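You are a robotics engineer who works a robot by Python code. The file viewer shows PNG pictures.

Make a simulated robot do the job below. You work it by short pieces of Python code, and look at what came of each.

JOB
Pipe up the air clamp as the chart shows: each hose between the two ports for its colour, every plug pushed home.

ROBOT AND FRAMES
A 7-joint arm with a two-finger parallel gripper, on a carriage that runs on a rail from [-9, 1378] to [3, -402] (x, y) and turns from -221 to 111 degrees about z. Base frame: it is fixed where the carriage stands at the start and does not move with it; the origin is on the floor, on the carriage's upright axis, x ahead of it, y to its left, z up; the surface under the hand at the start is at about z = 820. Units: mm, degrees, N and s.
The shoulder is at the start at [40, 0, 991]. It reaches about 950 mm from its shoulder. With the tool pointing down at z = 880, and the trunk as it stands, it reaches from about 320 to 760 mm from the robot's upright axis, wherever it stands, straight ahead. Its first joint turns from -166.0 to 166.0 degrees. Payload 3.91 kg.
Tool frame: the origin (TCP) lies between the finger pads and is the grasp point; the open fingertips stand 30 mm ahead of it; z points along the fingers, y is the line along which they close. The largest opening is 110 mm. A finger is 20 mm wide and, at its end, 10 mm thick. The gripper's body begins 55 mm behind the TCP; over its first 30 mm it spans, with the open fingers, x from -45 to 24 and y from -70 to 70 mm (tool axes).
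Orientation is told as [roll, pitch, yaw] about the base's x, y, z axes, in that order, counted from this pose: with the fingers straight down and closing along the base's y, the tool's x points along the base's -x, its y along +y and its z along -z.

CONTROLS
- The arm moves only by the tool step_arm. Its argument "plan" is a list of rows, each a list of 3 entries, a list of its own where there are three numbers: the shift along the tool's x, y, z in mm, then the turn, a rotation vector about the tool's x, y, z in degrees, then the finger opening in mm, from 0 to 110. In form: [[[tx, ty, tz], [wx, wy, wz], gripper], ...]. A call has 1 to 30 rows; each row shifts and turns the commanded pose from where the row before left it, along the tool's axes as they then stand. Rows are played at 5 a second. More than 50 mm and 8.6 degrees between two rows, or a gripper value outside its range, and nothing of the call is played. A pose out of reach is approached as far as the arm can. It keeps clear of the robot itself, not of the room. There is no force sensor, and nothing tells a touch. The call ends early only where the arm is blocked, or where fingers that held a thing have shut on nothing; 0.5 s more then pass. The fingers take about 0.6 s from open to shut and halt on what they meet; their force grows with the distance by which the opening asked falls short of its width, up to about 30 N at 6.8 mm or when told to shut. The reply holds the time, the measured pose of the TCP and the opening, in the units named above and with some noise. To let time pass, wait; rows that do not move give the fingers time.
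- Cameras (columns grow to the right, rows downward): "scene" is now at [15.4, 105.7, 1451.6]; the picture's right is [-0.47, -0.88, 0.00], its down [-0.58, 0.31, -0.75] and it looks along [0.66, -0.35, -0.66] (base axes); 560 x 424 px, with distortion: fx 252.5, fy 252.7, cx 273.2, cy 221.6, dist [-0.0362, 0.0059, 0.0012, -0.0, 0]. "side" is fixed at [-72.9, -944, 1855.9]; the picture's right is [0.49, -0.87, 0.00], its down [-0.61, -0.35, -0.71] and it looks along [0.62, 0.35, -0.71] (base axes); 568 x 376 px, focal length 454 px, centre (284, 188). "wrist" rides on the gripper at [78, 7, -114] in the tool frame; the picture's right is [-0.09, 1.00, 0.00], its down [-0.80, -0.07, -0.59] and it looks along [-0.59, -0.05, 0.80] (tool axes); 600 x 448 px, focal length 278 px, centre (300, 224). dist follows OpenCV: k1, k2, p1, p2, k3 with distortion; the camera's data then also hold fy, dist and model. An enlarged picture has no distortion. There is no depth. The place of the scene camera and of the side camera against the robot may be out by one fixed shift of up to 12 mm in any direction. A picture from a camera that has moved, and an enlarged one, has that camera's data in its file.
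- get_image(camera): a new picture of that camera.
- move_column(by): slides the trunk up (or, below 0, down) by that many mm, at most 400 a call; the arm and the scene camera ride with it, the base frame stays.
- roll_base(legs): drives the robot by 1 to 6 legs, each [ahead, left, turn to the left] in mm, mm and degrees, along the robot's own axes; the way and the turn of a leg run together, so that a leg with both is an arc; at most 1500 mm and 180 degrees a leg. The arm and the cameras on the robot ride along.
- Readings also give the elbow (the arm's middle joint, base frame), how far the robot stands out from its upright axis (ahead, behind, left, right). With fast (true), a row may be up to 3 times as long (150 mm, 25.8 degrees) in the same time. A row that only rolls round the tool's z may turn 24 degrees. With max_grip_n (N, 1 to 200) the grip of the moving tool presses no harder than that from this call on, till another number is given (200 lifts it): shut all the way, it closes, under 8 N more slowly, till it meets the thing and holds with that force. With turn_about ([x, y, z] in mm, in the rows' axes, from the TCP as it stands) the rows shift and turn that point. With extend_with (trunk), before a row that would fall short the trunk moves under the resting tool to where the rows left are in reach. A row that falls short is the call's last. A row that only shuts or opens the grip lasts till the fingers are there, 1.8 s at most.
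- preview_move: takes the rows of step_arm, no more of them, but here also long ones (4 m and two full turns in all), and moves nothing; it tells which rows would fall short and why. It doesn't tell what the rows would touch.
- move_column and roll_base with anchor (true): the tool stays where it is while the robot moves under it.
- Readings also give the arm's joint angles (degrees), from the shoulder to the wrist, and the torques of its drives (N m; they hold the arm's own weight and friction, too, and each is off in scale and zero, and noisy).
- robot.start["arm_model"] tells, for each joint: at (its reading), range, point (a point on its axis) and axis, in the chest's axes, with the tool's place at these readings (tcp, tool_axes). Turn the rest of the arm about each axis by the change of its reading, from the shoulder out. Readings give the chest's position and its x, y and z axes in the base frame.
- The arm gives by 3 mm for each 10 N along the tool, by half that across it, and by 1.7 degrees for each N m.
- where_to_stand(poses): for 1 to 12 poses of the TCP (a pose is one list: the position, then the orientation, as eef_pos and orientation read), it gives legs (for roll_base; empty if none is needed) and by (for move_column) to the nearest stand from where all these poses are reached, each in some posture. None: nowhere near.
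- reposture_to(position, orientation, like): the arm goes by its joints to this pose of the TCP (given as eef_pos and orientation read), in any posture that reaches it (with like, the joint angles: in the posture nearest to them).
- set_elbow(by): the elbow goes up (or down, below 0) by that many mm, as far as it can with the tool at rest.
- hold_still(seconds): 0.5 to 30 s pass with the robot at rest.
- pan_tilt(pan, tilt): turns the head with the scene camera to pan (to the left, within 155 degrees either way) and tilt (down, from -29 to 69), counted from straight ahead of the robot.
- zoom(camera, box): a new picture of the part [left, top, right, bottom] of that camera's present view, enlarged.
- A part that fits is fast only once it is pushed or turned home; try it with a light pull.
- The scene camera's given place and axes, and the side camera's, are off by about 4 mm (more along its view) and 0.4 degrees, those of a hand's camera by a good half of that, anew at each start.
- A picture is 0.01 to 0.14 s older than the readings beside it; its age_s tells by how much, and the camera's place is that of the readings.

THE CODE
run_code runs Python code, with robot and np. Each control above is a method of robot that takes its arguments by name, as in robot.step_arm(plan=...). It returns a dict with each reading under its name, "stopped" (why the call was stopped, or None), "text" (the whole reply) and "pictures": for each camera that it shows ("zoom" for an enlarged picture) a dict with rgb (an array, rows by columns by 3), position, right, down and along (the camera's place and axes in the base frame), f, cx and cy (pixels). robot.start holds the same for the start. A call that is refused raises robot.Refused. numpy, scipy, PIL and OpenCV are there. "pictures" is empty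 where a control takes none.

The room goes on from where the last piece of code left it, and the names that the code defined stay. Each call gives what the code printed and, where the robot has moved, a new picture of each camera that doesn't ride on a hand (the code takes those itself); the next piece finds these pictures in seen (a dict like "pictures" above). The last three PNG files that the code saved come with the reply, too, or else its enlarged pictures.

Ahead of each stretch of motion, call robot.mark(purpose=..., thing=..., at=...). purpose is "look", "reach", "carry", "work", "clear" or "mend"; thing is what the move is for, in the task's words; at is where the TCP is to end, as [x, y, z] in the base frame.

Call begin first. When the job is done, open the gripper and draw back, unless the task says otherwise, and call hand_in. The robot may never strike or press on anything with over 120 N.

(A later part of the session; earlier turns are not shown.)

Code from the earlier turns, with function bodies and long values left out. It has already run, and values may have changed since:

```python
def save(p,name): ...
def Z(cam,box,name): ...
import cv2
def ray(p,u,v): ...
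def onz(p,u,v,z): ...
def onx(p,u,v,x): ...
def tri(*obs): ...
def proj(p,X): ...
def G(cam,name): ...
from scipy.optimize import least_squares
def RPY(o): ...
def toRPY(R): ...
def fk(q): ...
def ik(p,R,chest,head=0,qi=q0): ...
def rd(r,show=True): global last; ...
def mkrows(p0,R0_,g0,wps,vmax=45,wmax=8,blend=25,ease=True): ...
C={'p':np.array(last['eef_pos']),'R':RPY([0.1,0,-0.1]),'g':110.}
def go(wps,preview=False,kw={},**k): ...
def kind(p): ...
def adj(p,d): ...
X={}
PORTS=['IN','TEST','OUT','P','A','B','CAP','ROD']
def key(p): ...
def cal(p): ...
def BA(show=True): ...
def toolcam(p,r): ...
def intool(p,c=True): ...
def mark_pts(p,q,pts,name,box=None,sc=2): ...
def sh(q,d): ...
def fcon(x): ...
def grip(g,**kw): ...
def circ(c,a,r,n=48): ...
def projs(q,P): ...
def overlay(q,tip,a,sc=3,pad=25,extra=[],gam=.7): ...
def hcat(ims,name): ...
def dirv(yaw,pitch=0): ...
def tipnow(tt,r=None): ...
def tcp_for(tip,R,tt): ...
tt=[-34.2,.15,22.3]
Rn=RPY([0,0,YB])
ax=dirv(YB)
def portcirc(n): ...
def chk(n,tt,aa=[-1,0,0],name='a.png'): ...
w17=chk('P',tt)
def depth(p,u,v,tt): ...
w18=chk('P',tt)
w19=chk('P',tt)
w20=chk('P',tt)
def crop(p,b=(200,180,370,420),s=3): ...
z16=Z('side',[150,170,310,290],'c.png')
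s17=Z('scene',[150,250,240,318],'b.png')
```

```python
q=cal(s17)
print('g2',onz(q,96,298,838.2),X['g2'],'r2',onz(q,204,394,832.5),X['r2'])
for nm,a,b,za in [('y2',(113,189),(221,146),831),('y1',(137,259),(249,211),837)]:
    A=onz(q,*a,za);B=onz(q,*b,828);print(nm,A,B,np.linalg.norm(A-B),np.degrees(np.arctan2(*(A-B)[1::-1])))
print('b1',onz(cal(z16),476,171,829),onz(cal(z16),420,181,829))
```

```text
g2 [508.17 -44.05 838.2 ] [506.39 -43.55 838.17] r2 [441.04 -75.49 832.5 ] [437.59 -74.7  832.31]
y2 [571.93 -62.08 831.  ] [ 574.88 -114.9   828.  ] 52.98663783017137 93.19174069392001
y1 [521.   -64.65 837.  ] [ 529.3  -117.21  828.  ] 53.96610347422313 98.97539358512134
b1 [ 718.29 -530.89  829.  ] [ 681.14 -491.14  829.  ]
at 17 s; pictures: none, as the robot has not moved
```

```python
robot.mark(purpose='clear',thing='blue plug in valve port P',at=[738,-389,945])
go([(C['p']+2.2*ax,Rn,30)],vmax=5,ease=False)
robot.mark(purpose='reach',thing='yellow hose plug',at=[572,-95.5,852])
go([([738,-389,950],Rn,30),([580,-110,945],RPY([0,0,89]),30),([572,-95.5,897],RPY([0,0,93]),30)],blend=18)
wa=G('wrist','a.png')
w21=Z('wrist',[235,100,365,200],'b.png')
z21=Z('side',[115,180,175,220],'c.png')
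```

```text
t 17.6 pos [740.8, -390.8, 903.6] ori [0.0, -0.1, 0.0] w 29.9 stop None 
  q [12.7, 63.0, 0.5, 36.3, -0.4, 80.7, -12.8] tau [-0.67, -30.87, 0.01, -6.47, 0.1, 0.16, -0.01] chest [1.6, -230.3, 991.6]
  rows 1 err [-1.34 -0.9  -0.76] [ 0.   -0.1  -0.39]
t 21.1 pos [571.8, -96.0, 898.4] ori [0.2, 0.1, 92.8] w 29.9 stop None 
  q [0.9, 34.4, 21.4, 94.3, -14.7, 54.2, -67.2] tau [-1.23, -22.09, 1.87, -5.6, 0.03, 0.15, -0.07] chest [0.9, -232.5, 991.0]
  rows 15 err [-0.2 -0.5  1.4] [-0.11  0.19 -0.2 ]
at 21 s; pictures: scene, side, a.png, b.png, c.png
```

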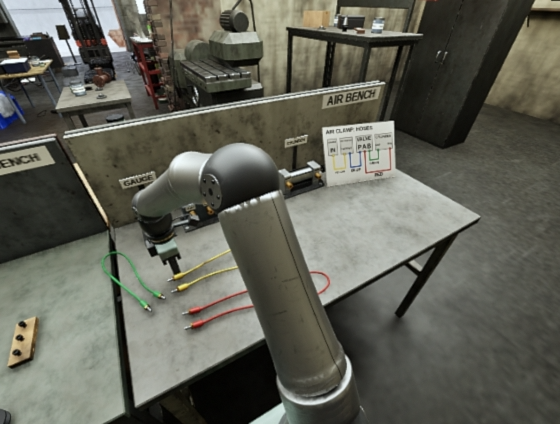

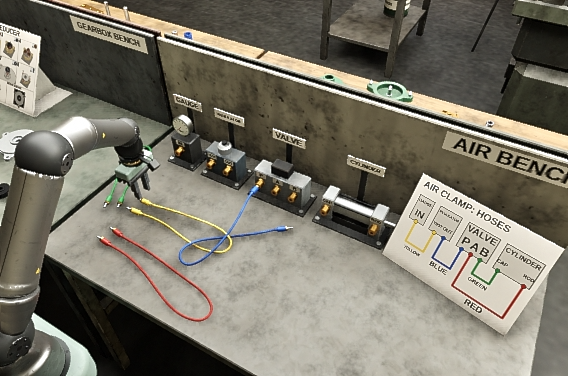

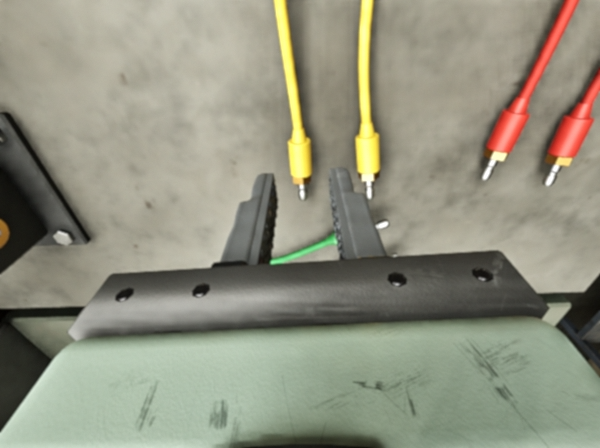

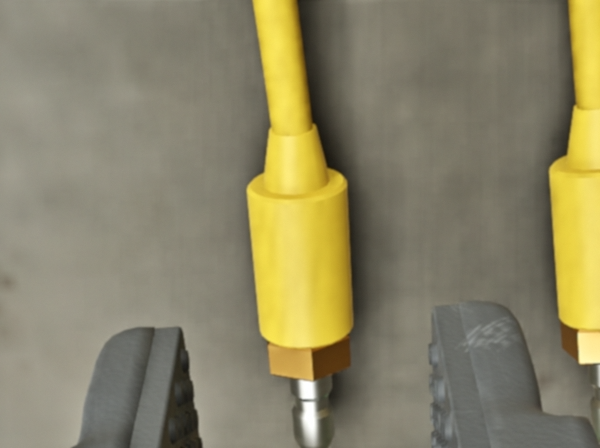

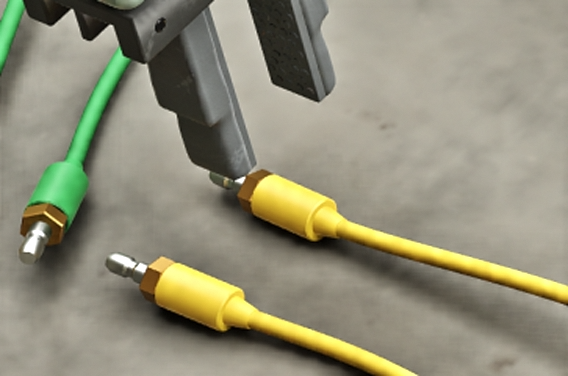

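```python
def fitplug(tips,backs,zprior=None,show=True):
    t0=onz(cal(tips[0][0]),*tips[0][1:],830);b0=onz(cal(backs[0][0]),*backs[0][1:],828)
    def f(x):
        t=x[:3];b=t-54*dirv(x[3],x[4]);r=[]
        for obs,P in((tips,t),(backs,b)):
            for p,u,v in obs:
                q=cal(p);Pq=P+(x[5:8] if kind(p)=='wrist' else x[8:11] if kind(p)=='scene' else 0)
                r+=list((proj(q,Pq)-[u+.5,v+.5])/1.3)
        r+=list(x[5:8]/.7)+list(x[8:11]/2)
        if zprior: r.append((b[2]-zprior)/.7)
        return r
    s=least_squares(f,np.r_[t0,np.degrees(np.arctan2(*(t0-b0)[1::-1])),0,np.zeros(6)]);x=s.x
    x[:3]+=x[5:8]*.5
    c=x[:3]-34*dirv(x[3],x[4])
    if show: print('tip',x[:3],'yaw,pitch',x[3:5],'centre',c,'res',s.fun.round(1))
    return c,x[3],x[4]
w22=Z('wrist',[270,115,400,212],'a.png')
w23=Z('wrist',[470,90,600,190],'b.png')
z22=Z('side',[85,218,145,258],'c.png')
```

```text
at 21 s; pictures: a.png, b.png, c.png
```

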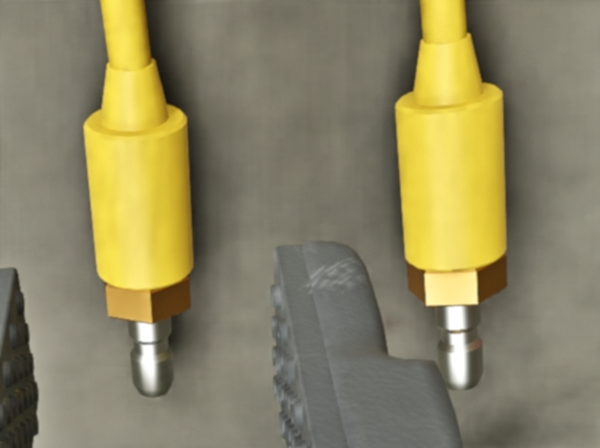

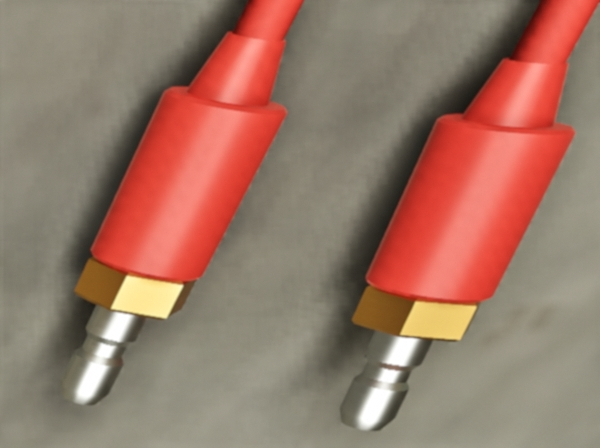

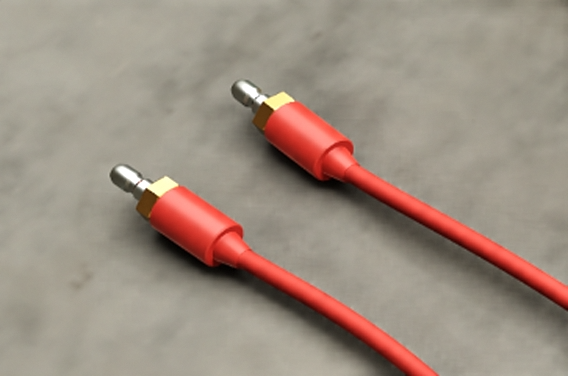

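```python
y2=fitplug([(w22,153,389),(z21,213,175),(s17,113,189)],[(w22,130,62),(z21,342,228),(s17,221,146)])
y1=fitplug([(w22,460,382),(z21,110,261),(s17,137,259)],[(w22,445,36),(z21,253,318),(s17,249,211)])
r2=fitplug([(w23,81,400),(z22,236,85)],[(w23,257,35),(z22,352,172)])
r1=fitplug([(w23,361,426),(z22,115,170)],[(w23,535,58),(z22,245,258)])
def ovf(p,f): a=dirv(f[1],f[2]);return overlay(cal(p),f[0]+34*a,a,sc=2)
hcat([ovf(w22,y2),ovf(z21,y2),ovf(w22,y1)],'a.png')
```

```text
tip [571.75 -61.19 828.46] yaw,pitch [91.77 -0.24] centre [572.8  -95.17 828.61] res [ 0.3 -0.2  0.7 -1.1 -0.4  1.2 -0.2  0.1 -0.6  0.9  0.5 -1.1  0.3  0.   0.2  0.5 -0.2  0.2]
tip [522.37 -63.48 833.45] yaw,pitch [97.39  5.85] centre [526.72 -97.02 829.98] res [ 0.1  0.   0.3 -0.6 -0.1  1.  -0.   0.   0.   0.7 -0.  -1.   0.2 -0.2 -0.1  0.2 -0.4  0. ]
tip [441.44 -74.61 831.63] yaw,pitch [83.21  3.31] centre [ 437.43 -108.32  829.67] res [ 0.2 -0.   0.5  0.1 -0.1  0.2 -0.1  0.   0.3 -0.5 -0.3  0.   0.   0. ]
tip [396.97 -69.8  834.43] yaw,pitch [87.5   7.07] centre [ 395.49 -103.51  830.24] res [ 0.3 -0.5  0.8 -0.  -0.1  0.6 -0.2  0.   0.8 -0.7 -0.3  0.   0.   0. ]
at 21 s; pictures: a.png
```

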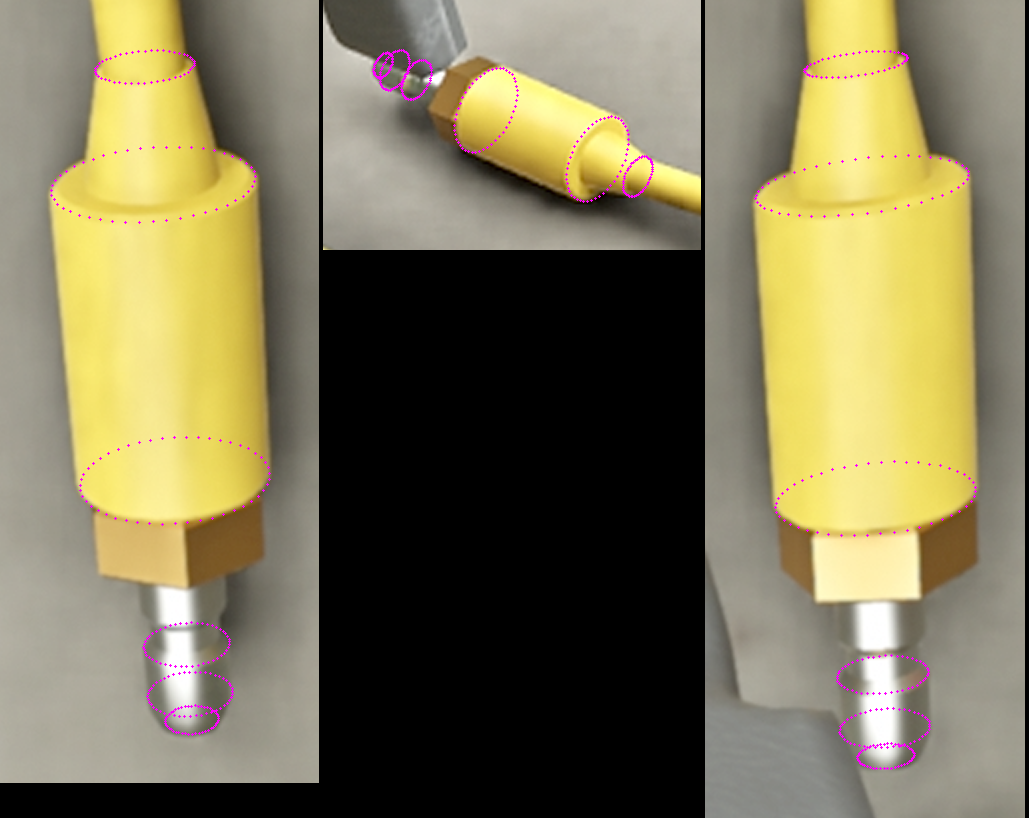

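```python
print({k:X[k].round(1).tolist() for k in PORTS})
def grasp(f,g=30,zt=23.2,pitch=0):
    c,yaw,_=f;R=RPY([0,-pitch,yaw]);p=tcp_for(c,R,[0,0,zt])
    go([(p+[0,0,25],R,g),(p,R,g)],vmax=22,blend=10)
    grip(0)
grasp(y2)
wg=chk('TEST',[-34,0,23.2],name='b.png');zg=Z('side',[115,180,175,220],'c.png')
tt=[-34,.15,23.2]
pre=tcp_for(X['TEST']-7*ax,Rn,tt)
robot.mark(purpose='carry',thing='yellow hose plug to regulator port TEST',at=pre.tolist())
go([([580,-102,900],RPY([0,0,86]),0),(pre+[-22,8,4],RPY([0,0,6]),0),(pre,Rn,0)],vmax=36,wmax=7.5,blend=18)
print(tipnow(tt)-X['TEST'])
w24=chk('TEST',tt)
```

```text
{'IN': [758.2, -76.8, 881.0], 'TEST': [759.0, -204.7, 881.0], 'OUT': [759.7, -268.9, 881.0], 'P': [760.1, -388.3, 881.2], 'A': [761.0, -445.9, 880.9], 'B': [761.3, -504.1, 881.0], 'CAP': [762.0, -610.9, 881.0], 'ROD': [764.2, -760.3, 881.0]}
t 22.3 pos [572.9, -95.8, 853.1] ori [0.2, -0.1, 92.0] w 29.9 stop None 
  q [-0.2, 38.3, 20.0, 95.6, -16.3, 49.1, -65.2] tau [-0.69, -23.62, 1.76, -5.0, 0.09, -0.04, 0.01] chest [1.0, -232.4, 991.0]
  rows 4 err [ 0.1  -0.63  1.29] [0.09 0.2  0.23]
t 22.9 pos [572.8, -95.8, 853.0] ori [0.2, -0.1, 92.0] w 13.7 stop None 
  q [-0.2, 38.3, 20.0, 95.7, -16.3, 49.1, -65.2] tau [-0.73, -23.36, 2.12, -5.32, 0.07, 0.09, -0.03] chest [1.0, -232.4, 991.0]
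t 26.4 pos [717.0, -205.1, 905.0] ori [-0.1, 0.2, 0.6] w 13.8 stop None 
  q [-2.8, 52.4, -0.6, 56.9, 0.5, 70.8, 1.6] tau [-0.47, -28.97, -0.2, -6.03, 0.11, 0.02, 0.03] chest [0.8, -232.4, 991.0]
  rows 14 err [-1.01  0.08  0.83] [-0.1   0.2   0.21]
[-8.09  0.11  0.71]
at 26 s; pictures: scene, side, b.png, c.png, a.png
```

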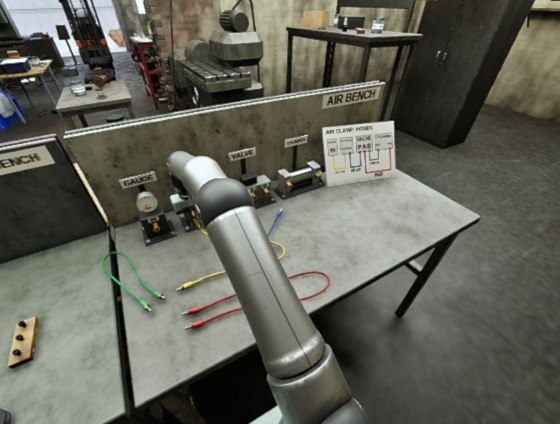

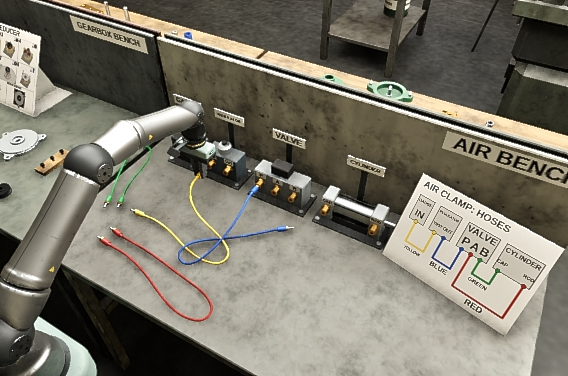

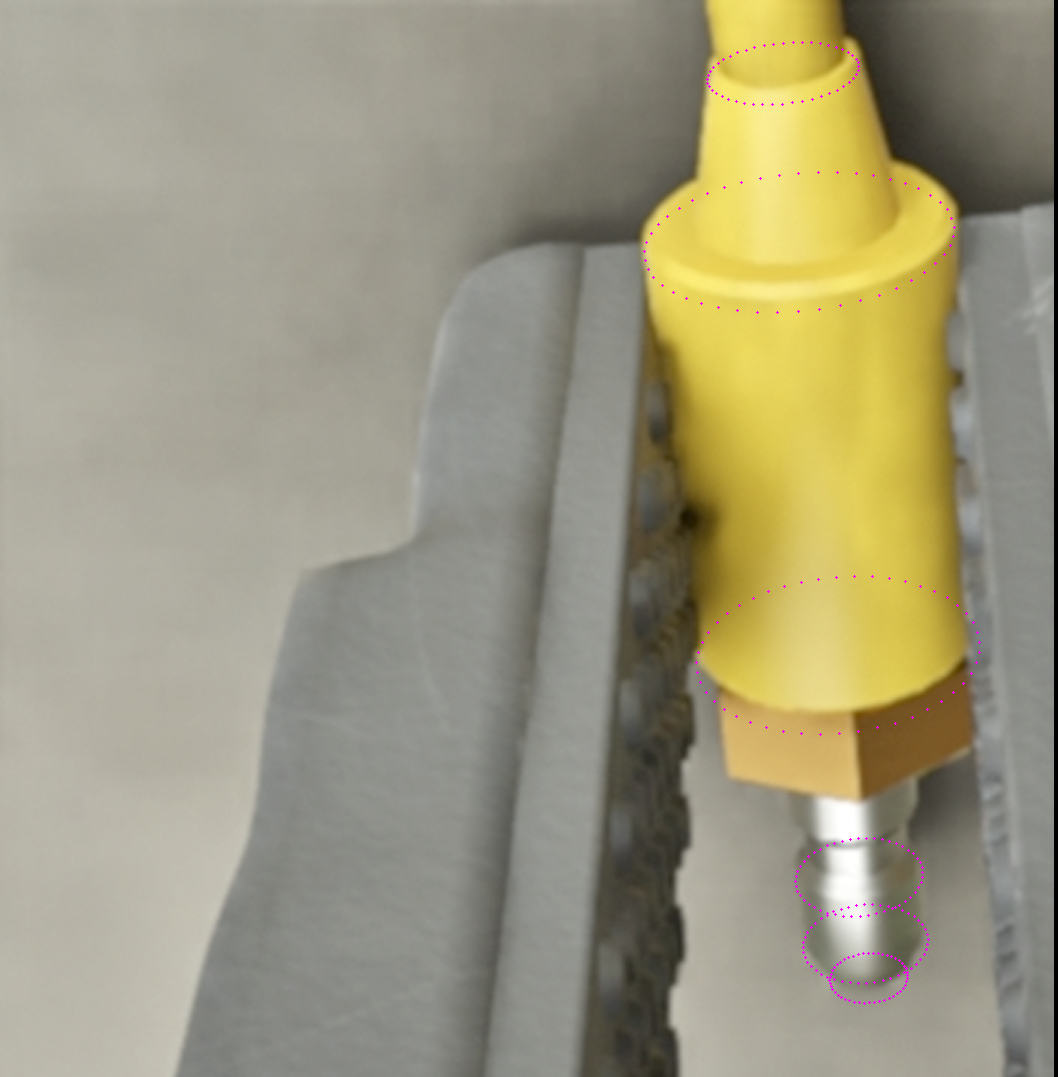

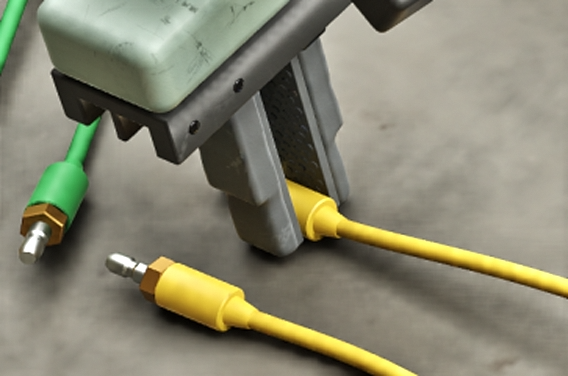

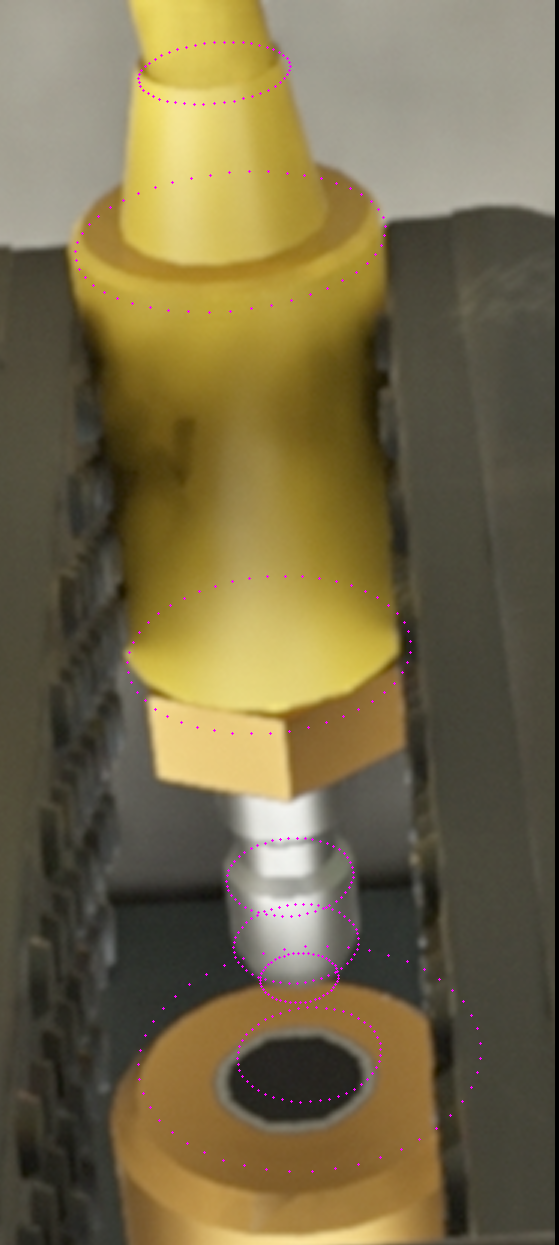

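```python
ZP=881.2
def holeoff(p,u,v,tt,zp=None):
    """hole minus tip, base axes, from the wrist picture and the known port height"""
    o,d=ray(intool(p),u+.5,v+.5);R=RPY(last['orientation']);o=last['eef_pos']+R@o;d=R@d
    H=o+d*((zp or ZP)-o[2])/d[2];print('hole',H,'offset',H-tipnow(tt));return H-tipnow(tt)
def insert(n,off,tt,R=None,over=5.5,pull=9):
    R=C['R'] if R is None else R
    p0=C['p']+C['R']@np.array(tt)-R@np.array(tt);gap=off@ax;lat=off-gap*ax
    go([(p0+lat+gap*.45*ax,R,0),(p0+lat+(gap+6)*ax,R,0)],vmax=4,blend=1)
    a=chk(n,tt)
    if abs(last['joint torques'][5])>2.3 or last['stopped']: print('RESISTS');save(a,'b.png');return
    go([(C['p']+(10+over)*ax,R,0)],vmax=4);b=chk(n,tt);print('push',tipnow(tt))
    go([(C['p']-pull*ax,R,0)],vmax=5);c=chk(n,tt);print('pull',tipnow(tt))
    hcat([crop(a),crop(b),crop(c)],'a.png')
tt=[-34,.1,24.4]
off=holeoff(w24,290,357,tt)
print(proj(cal(w24),X['TEST']))
save(w24,'b.png')
```

```text
hole [ 758.36 -205.1   881.2 ] offset [ 7.45 -0.41  0.72]
[293.75 351.33]
at 26 s; pictures: b.png
```

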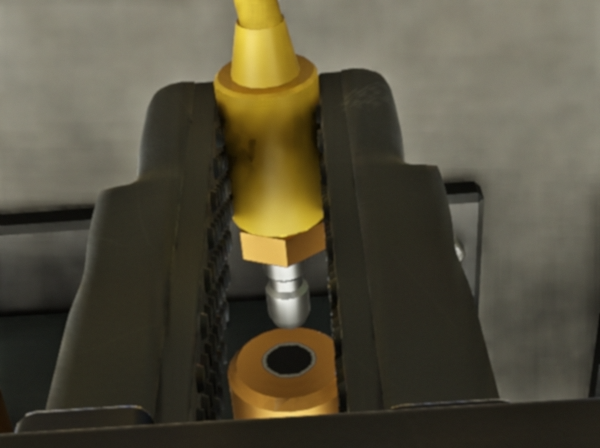

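```python
off=holeoff(w24,289.5,360,tt)
robot.mark(purpose='work',thing='push yellow plug home in regulator port TEST',at=tcp_for(X['TEST']+16*ax,Rn,tt).tolist())
insert('TEST',off,tt)
z25=Z('side',[115,160,305,286],'b.png')
s25=Z('scene',[150,250,240,318],'c.png')
```

```text
hole [ 759.04 -205.23  881.2 ] offset [ 8.13 -0.54  0.72]
t 27.7 pos [729.9, -205.4, 905.6] ori [-0.1, 0.4, 0.5] w 13.7 stop None 
  q [-2.6, 55.6, -0.6, 50.6, 0.4, 74.2, 1.4] tau [-1.15, -31.7, 0.19, -7.31, 0.13, -0.66, 0.03] chest [0.9, -232.4, 991.0]
  rows 5 err [-2.24  0.27  0.71] [-0.1   0.4   0.11]
t 29.2 pos [741.7, -205.7, 907.0] ori [0.0, 1.1, 0.5] w 13.7 stop None 
  q [-2.6, 59.6, -0.6, 43.0, 0.5, 78.6, 1.5] tau [-0.68, -32.26, -0.18, -9.47, 0.08, -4.26, -0.03] chest [0.9, -232.6, 989.9]
  rows 6 err [-5.94 -0.13  2.11] [-0.01  1.1   0.11]
push [ 775.22 -205.31  881.95]
t 30.0 pos [741.3, -204.6, 905.0] ori [-0.1, -0.5, 0.4] w 13.7 stop None 
  q [-2.6, 57.4, -0.6, 47.1, 0.4, 75.0, 1.5] tau [-0.9, -30.98, 0.36, -5.11, 0.3, 1.84, 0.01] chest [2.1, -231.8, 990.0]
  rows 4 err [2.66 1.03 0.11] [-0.1  -0.5   0.01]
pull [ 775.51 -204.3   880.9 ]
at 30 s; pictures: scene, side, a.png, b.png, c.png
```

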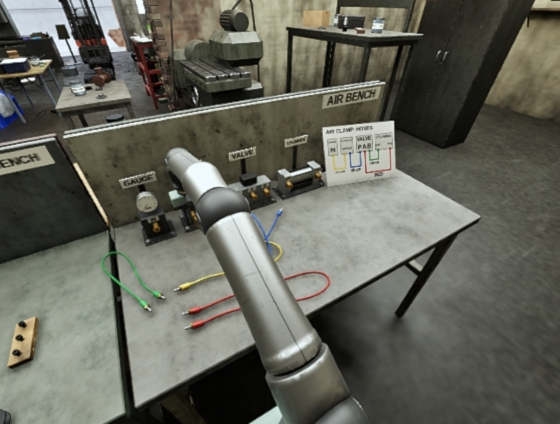

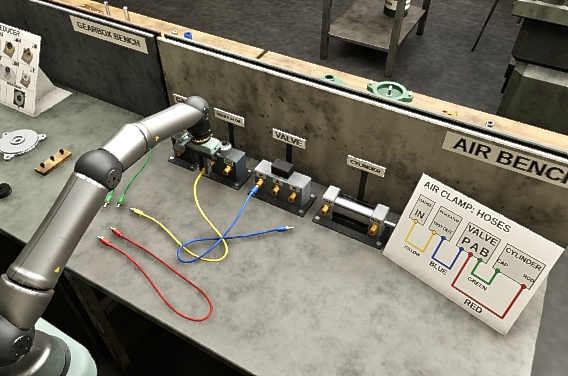

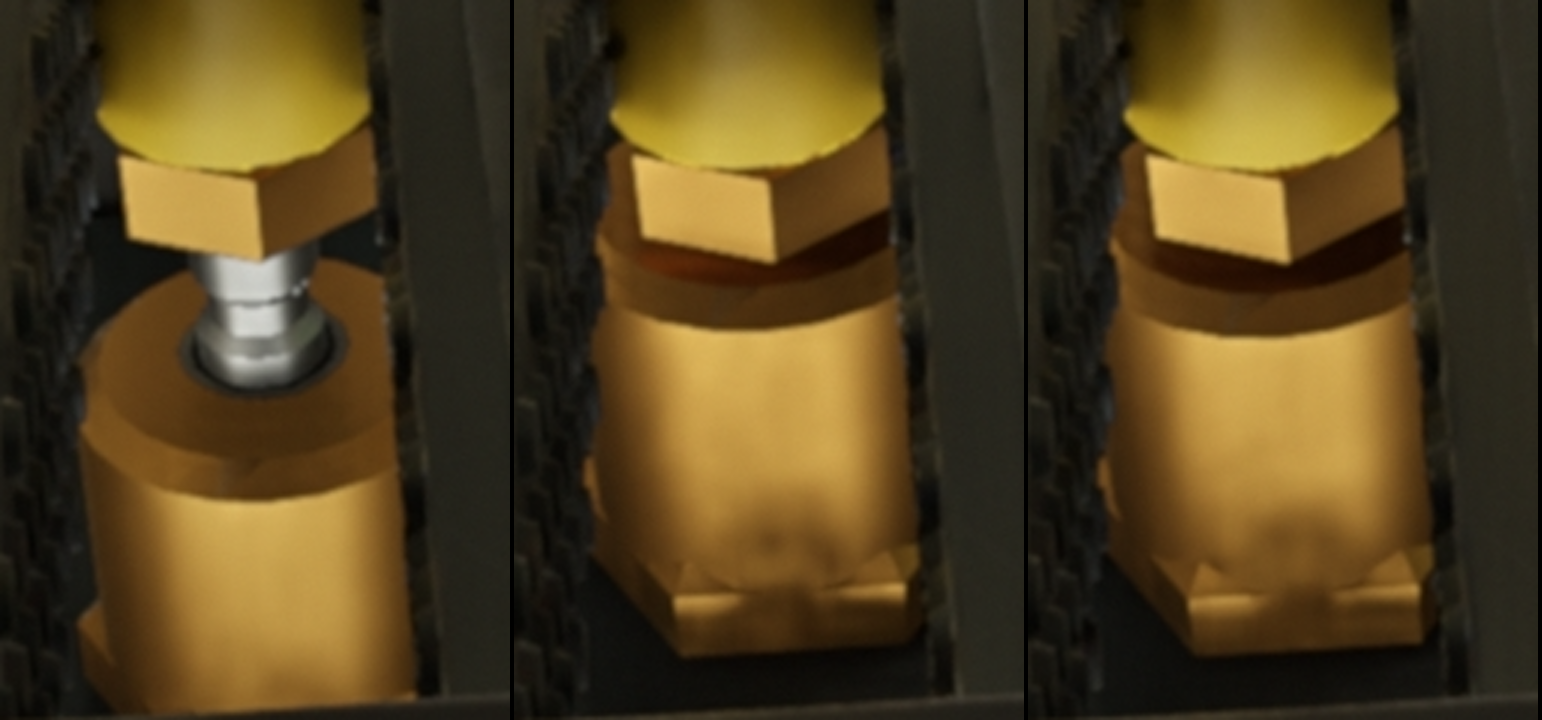

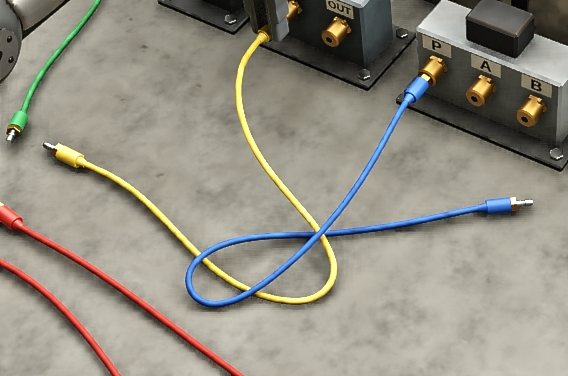

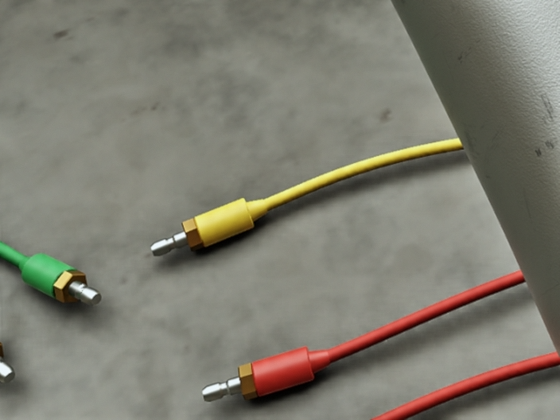

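```python
y1=fitplug([(z25,44,144),(s25,152,248)],[(z25,87,164),(s25,268,205)],zprior=828)
def release(thing,g=30):
    robot.mark(purpose='clear',thing=thing,at=(C['p']+[0,0,45]).tolist())
    go([(C['p']+2.4*ax,C['R'],g)],vmax=5,ease=False)
def above(f,h=45,zt=23.2):
    c,yaw,pit=f;R=RPY([0,-pit,yaw]);return tcp_for(c,R,[0,0,zt])+[0,0,h],R
release('yellow plug in port TEST')
pa,Ra=above(y1)
robot.mark(purpose='reach',thing='second yellow hose plug',at=(pa-[0,0,45]).tolist())
go([(C['p']+[-4,0,42],Rn,30),(pa+[12,-6,32],RPY([0,-y1[2],y1[1]-5]),32),(pa,Ra,34)],blend=18)
wa=G('wrist','a.png')
w26=Z('wrist',[235,115,365,212],'b.png')
z26=Z('side',[110,190,170,230],'c.png')
```

```text
tip [526.33 -72.75 833.06] yaw,pitch [92.13  5.38] centre [ 527.58 -106.57  829.87] res [ 0.2 -0.7  0.7  0.1 -0.3  0.6 -0.7 -0.1  0.   0.   0.  -0.1  0.2  0.1 -0. ]
t 30.8 pos [740.3, -205.3, 905.5] ori [0.1, 0.0, 0.6] w 29.6 stop None 
  q [-2.5, 57.4, -0.5, 47.0, 0.6, 75.5, 1.4] tau [-0.98, -30.02, 0.03, -6.76, 0.07, 0.18, -0.07] chest [1.6, -231.8, 990.0]
  rows 1 err [-0.74  0.31  0.61] [0.1  0.   0.21]
t 34.1 pos [526.1, -106.5, 899.6] ori [-0.1, -5.4, 92.2] w 32.6 stop None 
  q [6.0, 28.1, 23.4, 105.3, -7.5, 47.7, -72.5] tau [-0.22, -19.78, 1.61, -5.32, 0.2, 0.06, 0.08] chest [1.0, -231.1, 991.3]
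  rows 14 err [-1.56  2.25  1.63] [ 0.02 -0.1   0.06]
at 34 s; pictures: scene, side, a.png, b.png, c.png
```

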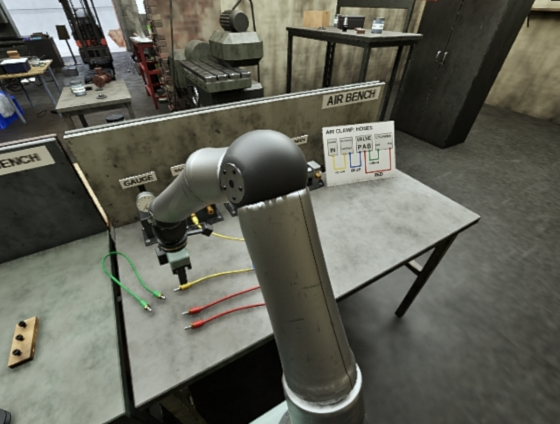

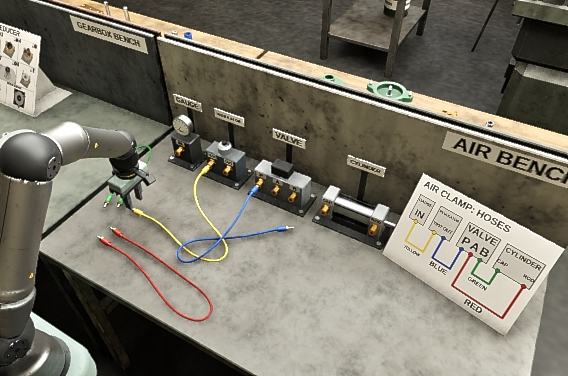

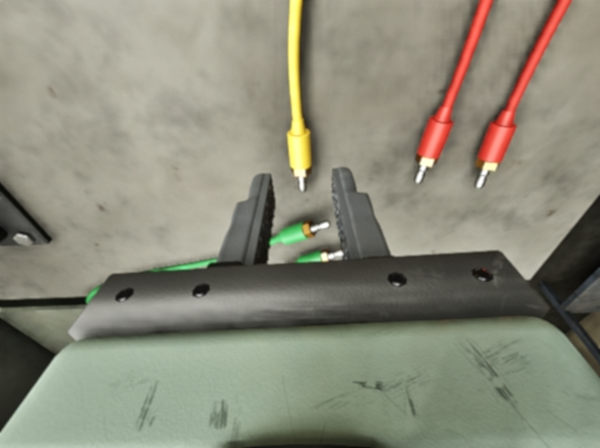

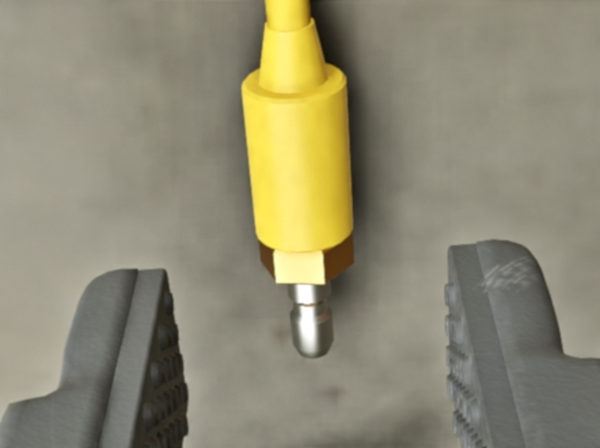

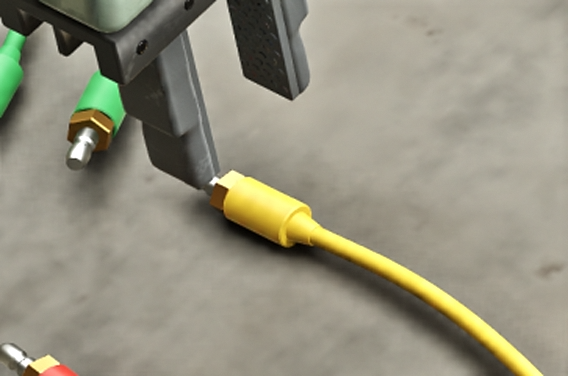

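```python
y1=fitplug([(w26,312,350),(z25,44,144),(s25,152,248)],[(w26,289,23),(z26,319,236),(s25,268,205)])
C['p']=C['p']+[-.5,.5,.9]
grasp(y1,g=C['g'],pitch=y1[2])
def inhand(f):
    R=RPY(last['orientation']);a=dirv(f[1],f[2]);t=R.T@(f[0]+34*a-last['eef_pos']);print('in hand',t,R.T@a);return [t[0],.1,t[2]]
tt=inhand(y1)
pre=tcp_for(X['IN']-7*ax,Rn,tt)
robot.mark(purpose='carry',thing='yellow hose plug to gauge port IN',at=pre.tolist())
go([(C['p']+[8,0,48],RPY([0,-4,86]),0),(pre+[-22,-3,4],RPY([0,0,6]),0),(pre,Rn,0)],vmax=36,wmax=7.5,blend=18)
print(tipnow(tt)-X['IN'])
w27=chk('IN',tt);save(w27,'b.png')
z27=Z('side',[115,135,320,271],'c.png')
```

```text
tip [527.47 -70.99 830.12] yaw,pitch [90.85  2.43] centre [ 527.98 -104.95  828.68] res [-0.2  0.4  0.5 -0.3  0.9  0.8 -0.  -0.4 -0.5  0.3 -1.  -0.7 -0.6  0.5 -0.1  0.1 -0.4  0.2]
t 35.3 pos [528.5, -107.0, 853.1] ori [0.2, -2.6, 90.7] w 32.6 stop None 
  q [2.1, 32.6, 20.1, 106.1, -11.8, 43.0, -67.3] tau [-0.1, -20.72, 1.43, -4.57, 0.08, -0.06, -0.04] chest [1.1, -231.2, 991.3]
  rows 4 err [ 0.51 -1.06  1.24] [ 0.17  0.2  -0.14]
t 35.8 pos [528.6, -107.0, 853.1] ori [0.2, -2.6, 90.7] w 13.7 stop None 
  q [2.1, 32.6, 20.1, 106.1, -11.8, 43.0, -67.3] tau [-0.49, -20.69, 1.49, -5.11, 0.13, 0.07, -0.04] chest [1.1, -231.2, 991.3]
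in hand [-34.95   0.6   24.59] [-1.  0.  0.]
t 39.1 pos [715.7, -74.8, 904.1] ori [0.0, 0.1, 0.5] w 13.7 stop None 
  q [-13.7, 56.1, -1.3, 49.8, 1.1, 74.3, 11.9] tau [-0.64, -30.58, 0.38, -6.2, 0.17, -0.07, -0.03] chest [0.9, -231.3, 991.3]
  rows 14 err [-0.52  2.39 -1.49] [-0.    0.1   0.11]
[-7.56  2.41 -1.55]
at 39 s; pictures: scene, side, a.png, b.png, c.png
```

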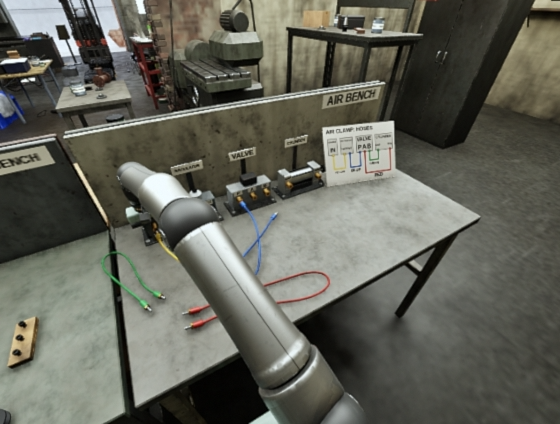

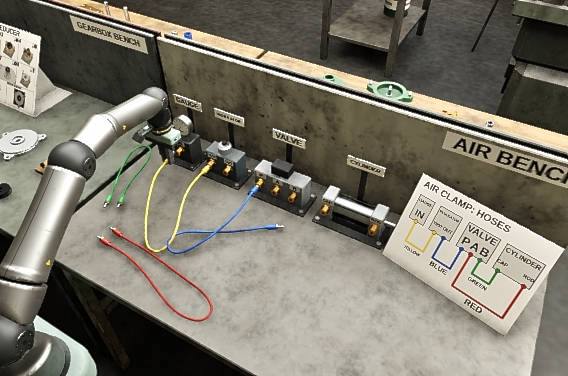

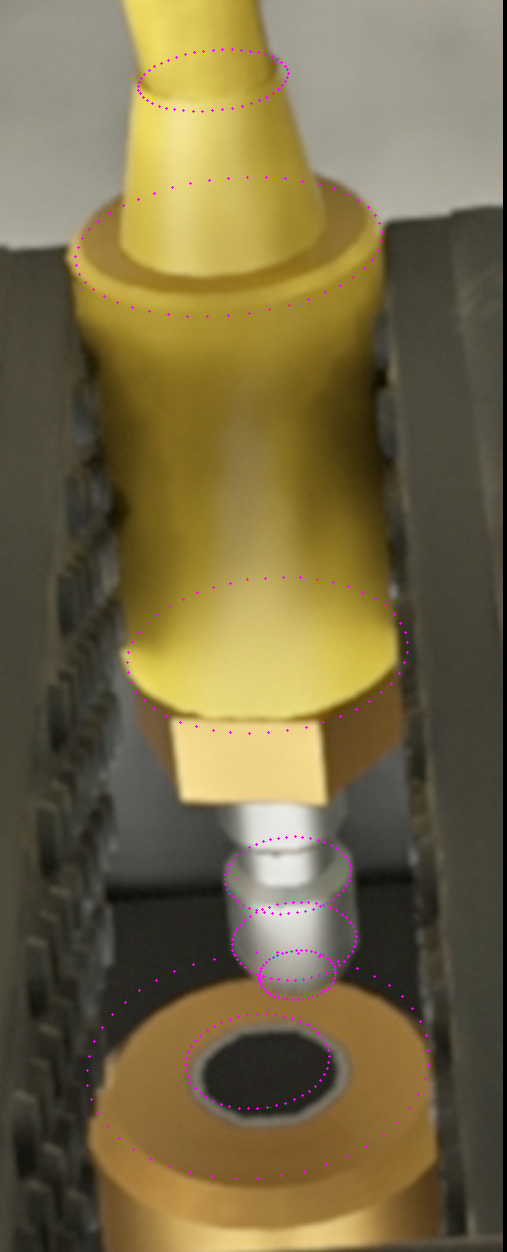

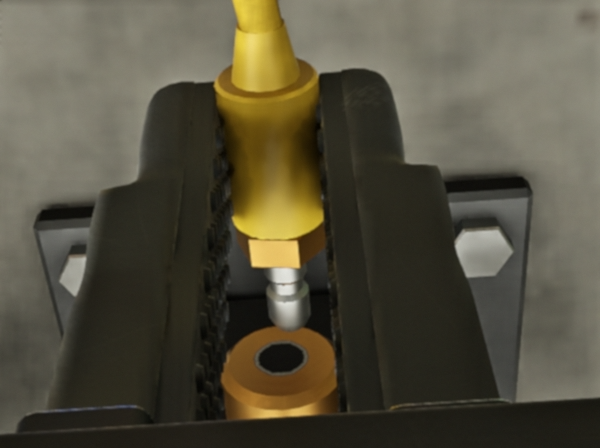

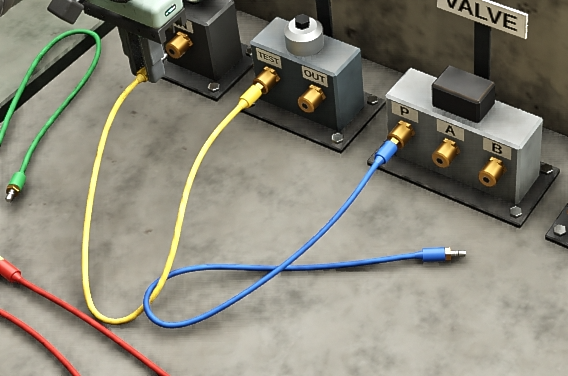

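```python
tt=[-34.7,.1,24.5]
off=holeoff(w27,281,358,tt)
robot.mark(purpose='work',thing='push yellow plug home in gauge port IN',at=tcp_for(X['IN']+16*ax,Rn,tt).tolist())
insert('IN',off,tt)
z28=Z('side',[130,170,300,283],'b.png')
s28=Z('scene',[225,185,305,245],'c.png')
```

```text
hole [756.49 -76.36 881.2 ] offset [ 6.14 -1.96  1.66]
t 40.9 pos [726.3, -77.9, 907.4] ori [0.1, 0.3, 0.4] w 13.7 stop None 
  q [-13.2, 58.8, -1.2, 44.3, 1.2, 77.1, 11.7] tau [0.25, -31.83, -1.16, -7.59, -0.2, -0.31, 0.05] chest [1.0, -231.1, 991.3]
  rows 5 err [-2.06  1.22  0.15] [0.1  0.3  0.01]
t 42.4 pos [740.8, -76.9, 906.2] ori [0.1, 0.9, 0.5] w 13.7 stop None 
  q [-12.9, 63.8, -1.2, 34.5, 1.3, 82.7, 11.6] tau [1.37, -35.76, -1.28, -9.14, -0.52, -2.31, 0.03] chest [0.8, -231.1, 991.3]
  rows 6 err [-3.06  2.11 -1.05] [0.09 0.9  0.11]
push [775.11 -76.46 881.16]
t 43.5 pos [737.5, -77.4, 904.8] ori [0.1, -0.2, 0.6] w 13.7 stop None 
  q [-13.0, 61.0, -1.2, 39.9, 1.2, 78.8, 11.5] tau [0.09, -34.82, -1.13, -5.65, -0.26, 2.39, 0.14] chest [1.7, -230.7, 991.9]
  rows 4 err [ 2.64  1.67 -2.45] [ 0.1  -0.2   0.21]
pull [772.28 -76.89 880.42]
at 44 s; pictures: scene, side, a.png, b.png, c.png
```

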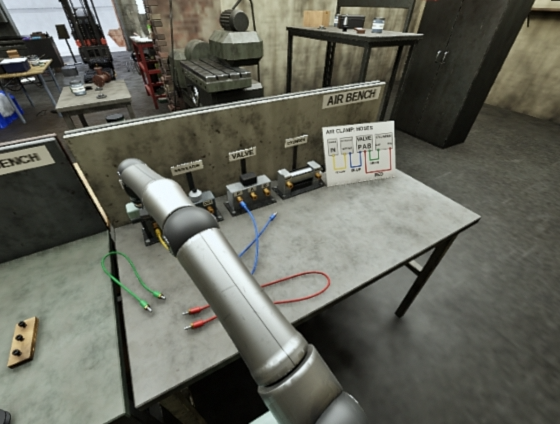

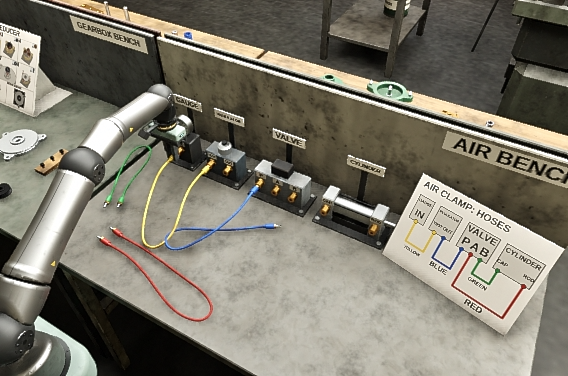

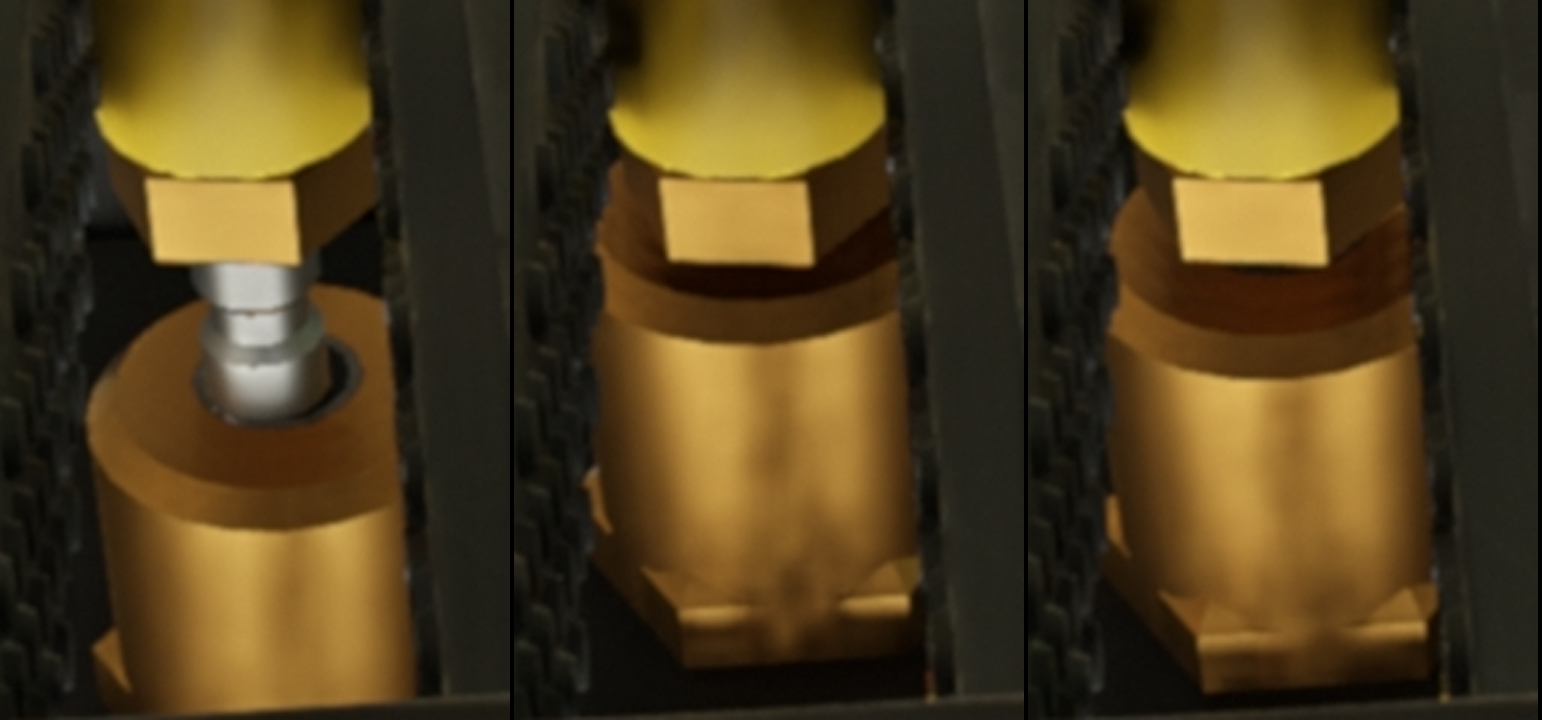

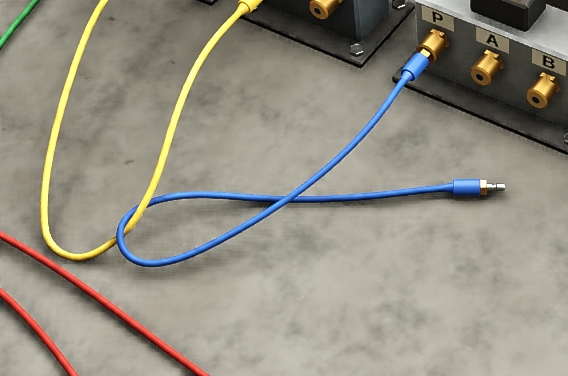

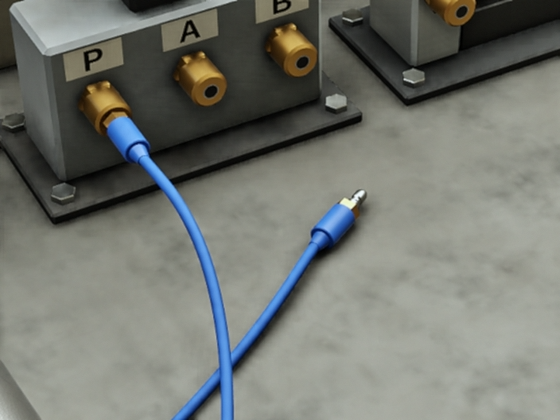

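```python
go([(C['p']+12*ax,Rn,0)],vmax=4);b=chk('IN',tt);print('push',tipnow(tt))
hcat([crop(w19),crop(b)],'a.png')
```

```text
t 44.7 pos [740.9, -77.3, 906.6] ori [0.0, 1.0, 0.4] w 13.7 stop None 
  q [-12.8, 64.3, -1.1, 33.5, 1.3, 83.3, 11.6] tau [1.58, -34.41, -2.07, -8.81, -0.67, -3.45, 0.04] chest [0.7, -230.2, 991.6]
  rows 5 err [-5.96  1.69 -0.65] [-0.01  1.    0.01]
push [775.17 -76.96 881.5 ]
at 45 s; pictures: scene, side, a.png
```

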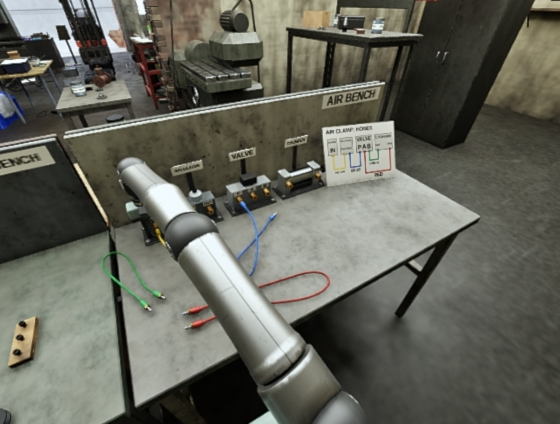

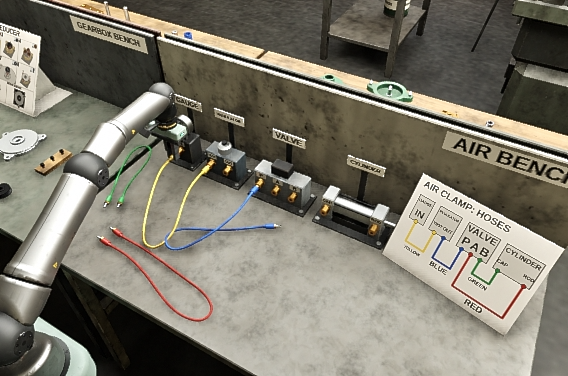

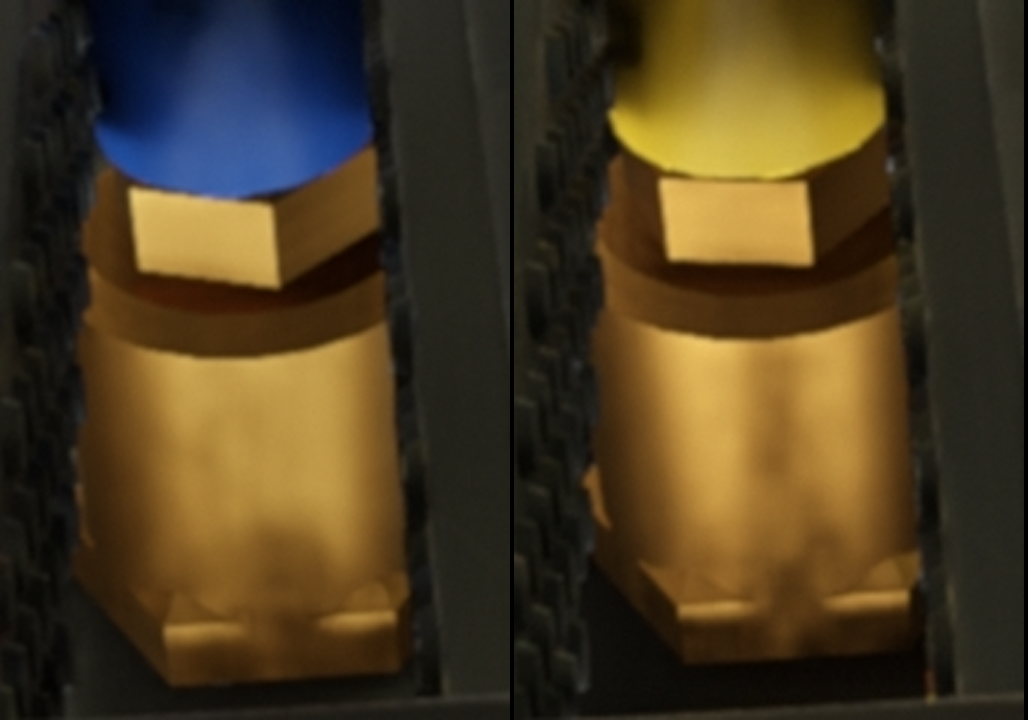

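```python
go([(C['p']-10.2*ax,Rn,0)],vmax=5);c=chk('IN',tt);print('pull',tipnow(tt))
hcat([crop(b),crop(c)],'a.png')
```

```text
t 45.9 pos [739.9, -77.3, 906.6] ori [0.1, -0.4, 0.3] w 13.7 stop None 
  q [-13.1, 61.4, -1.2, 39.2, 1.1, 79.0, 11.7] tau [-0.78, -33.47, -0.27, -4.97, 0.07, 2.37, 0.1] chest [2.2, -232.0, 991.3]
  rows 4 err [ 3.24  1.76 -0.65] [ 0.1  -0.4  -0.09]
pull [774.77 -76.97 882.34]
at 46 s; pictures: scene, side, a.png
```

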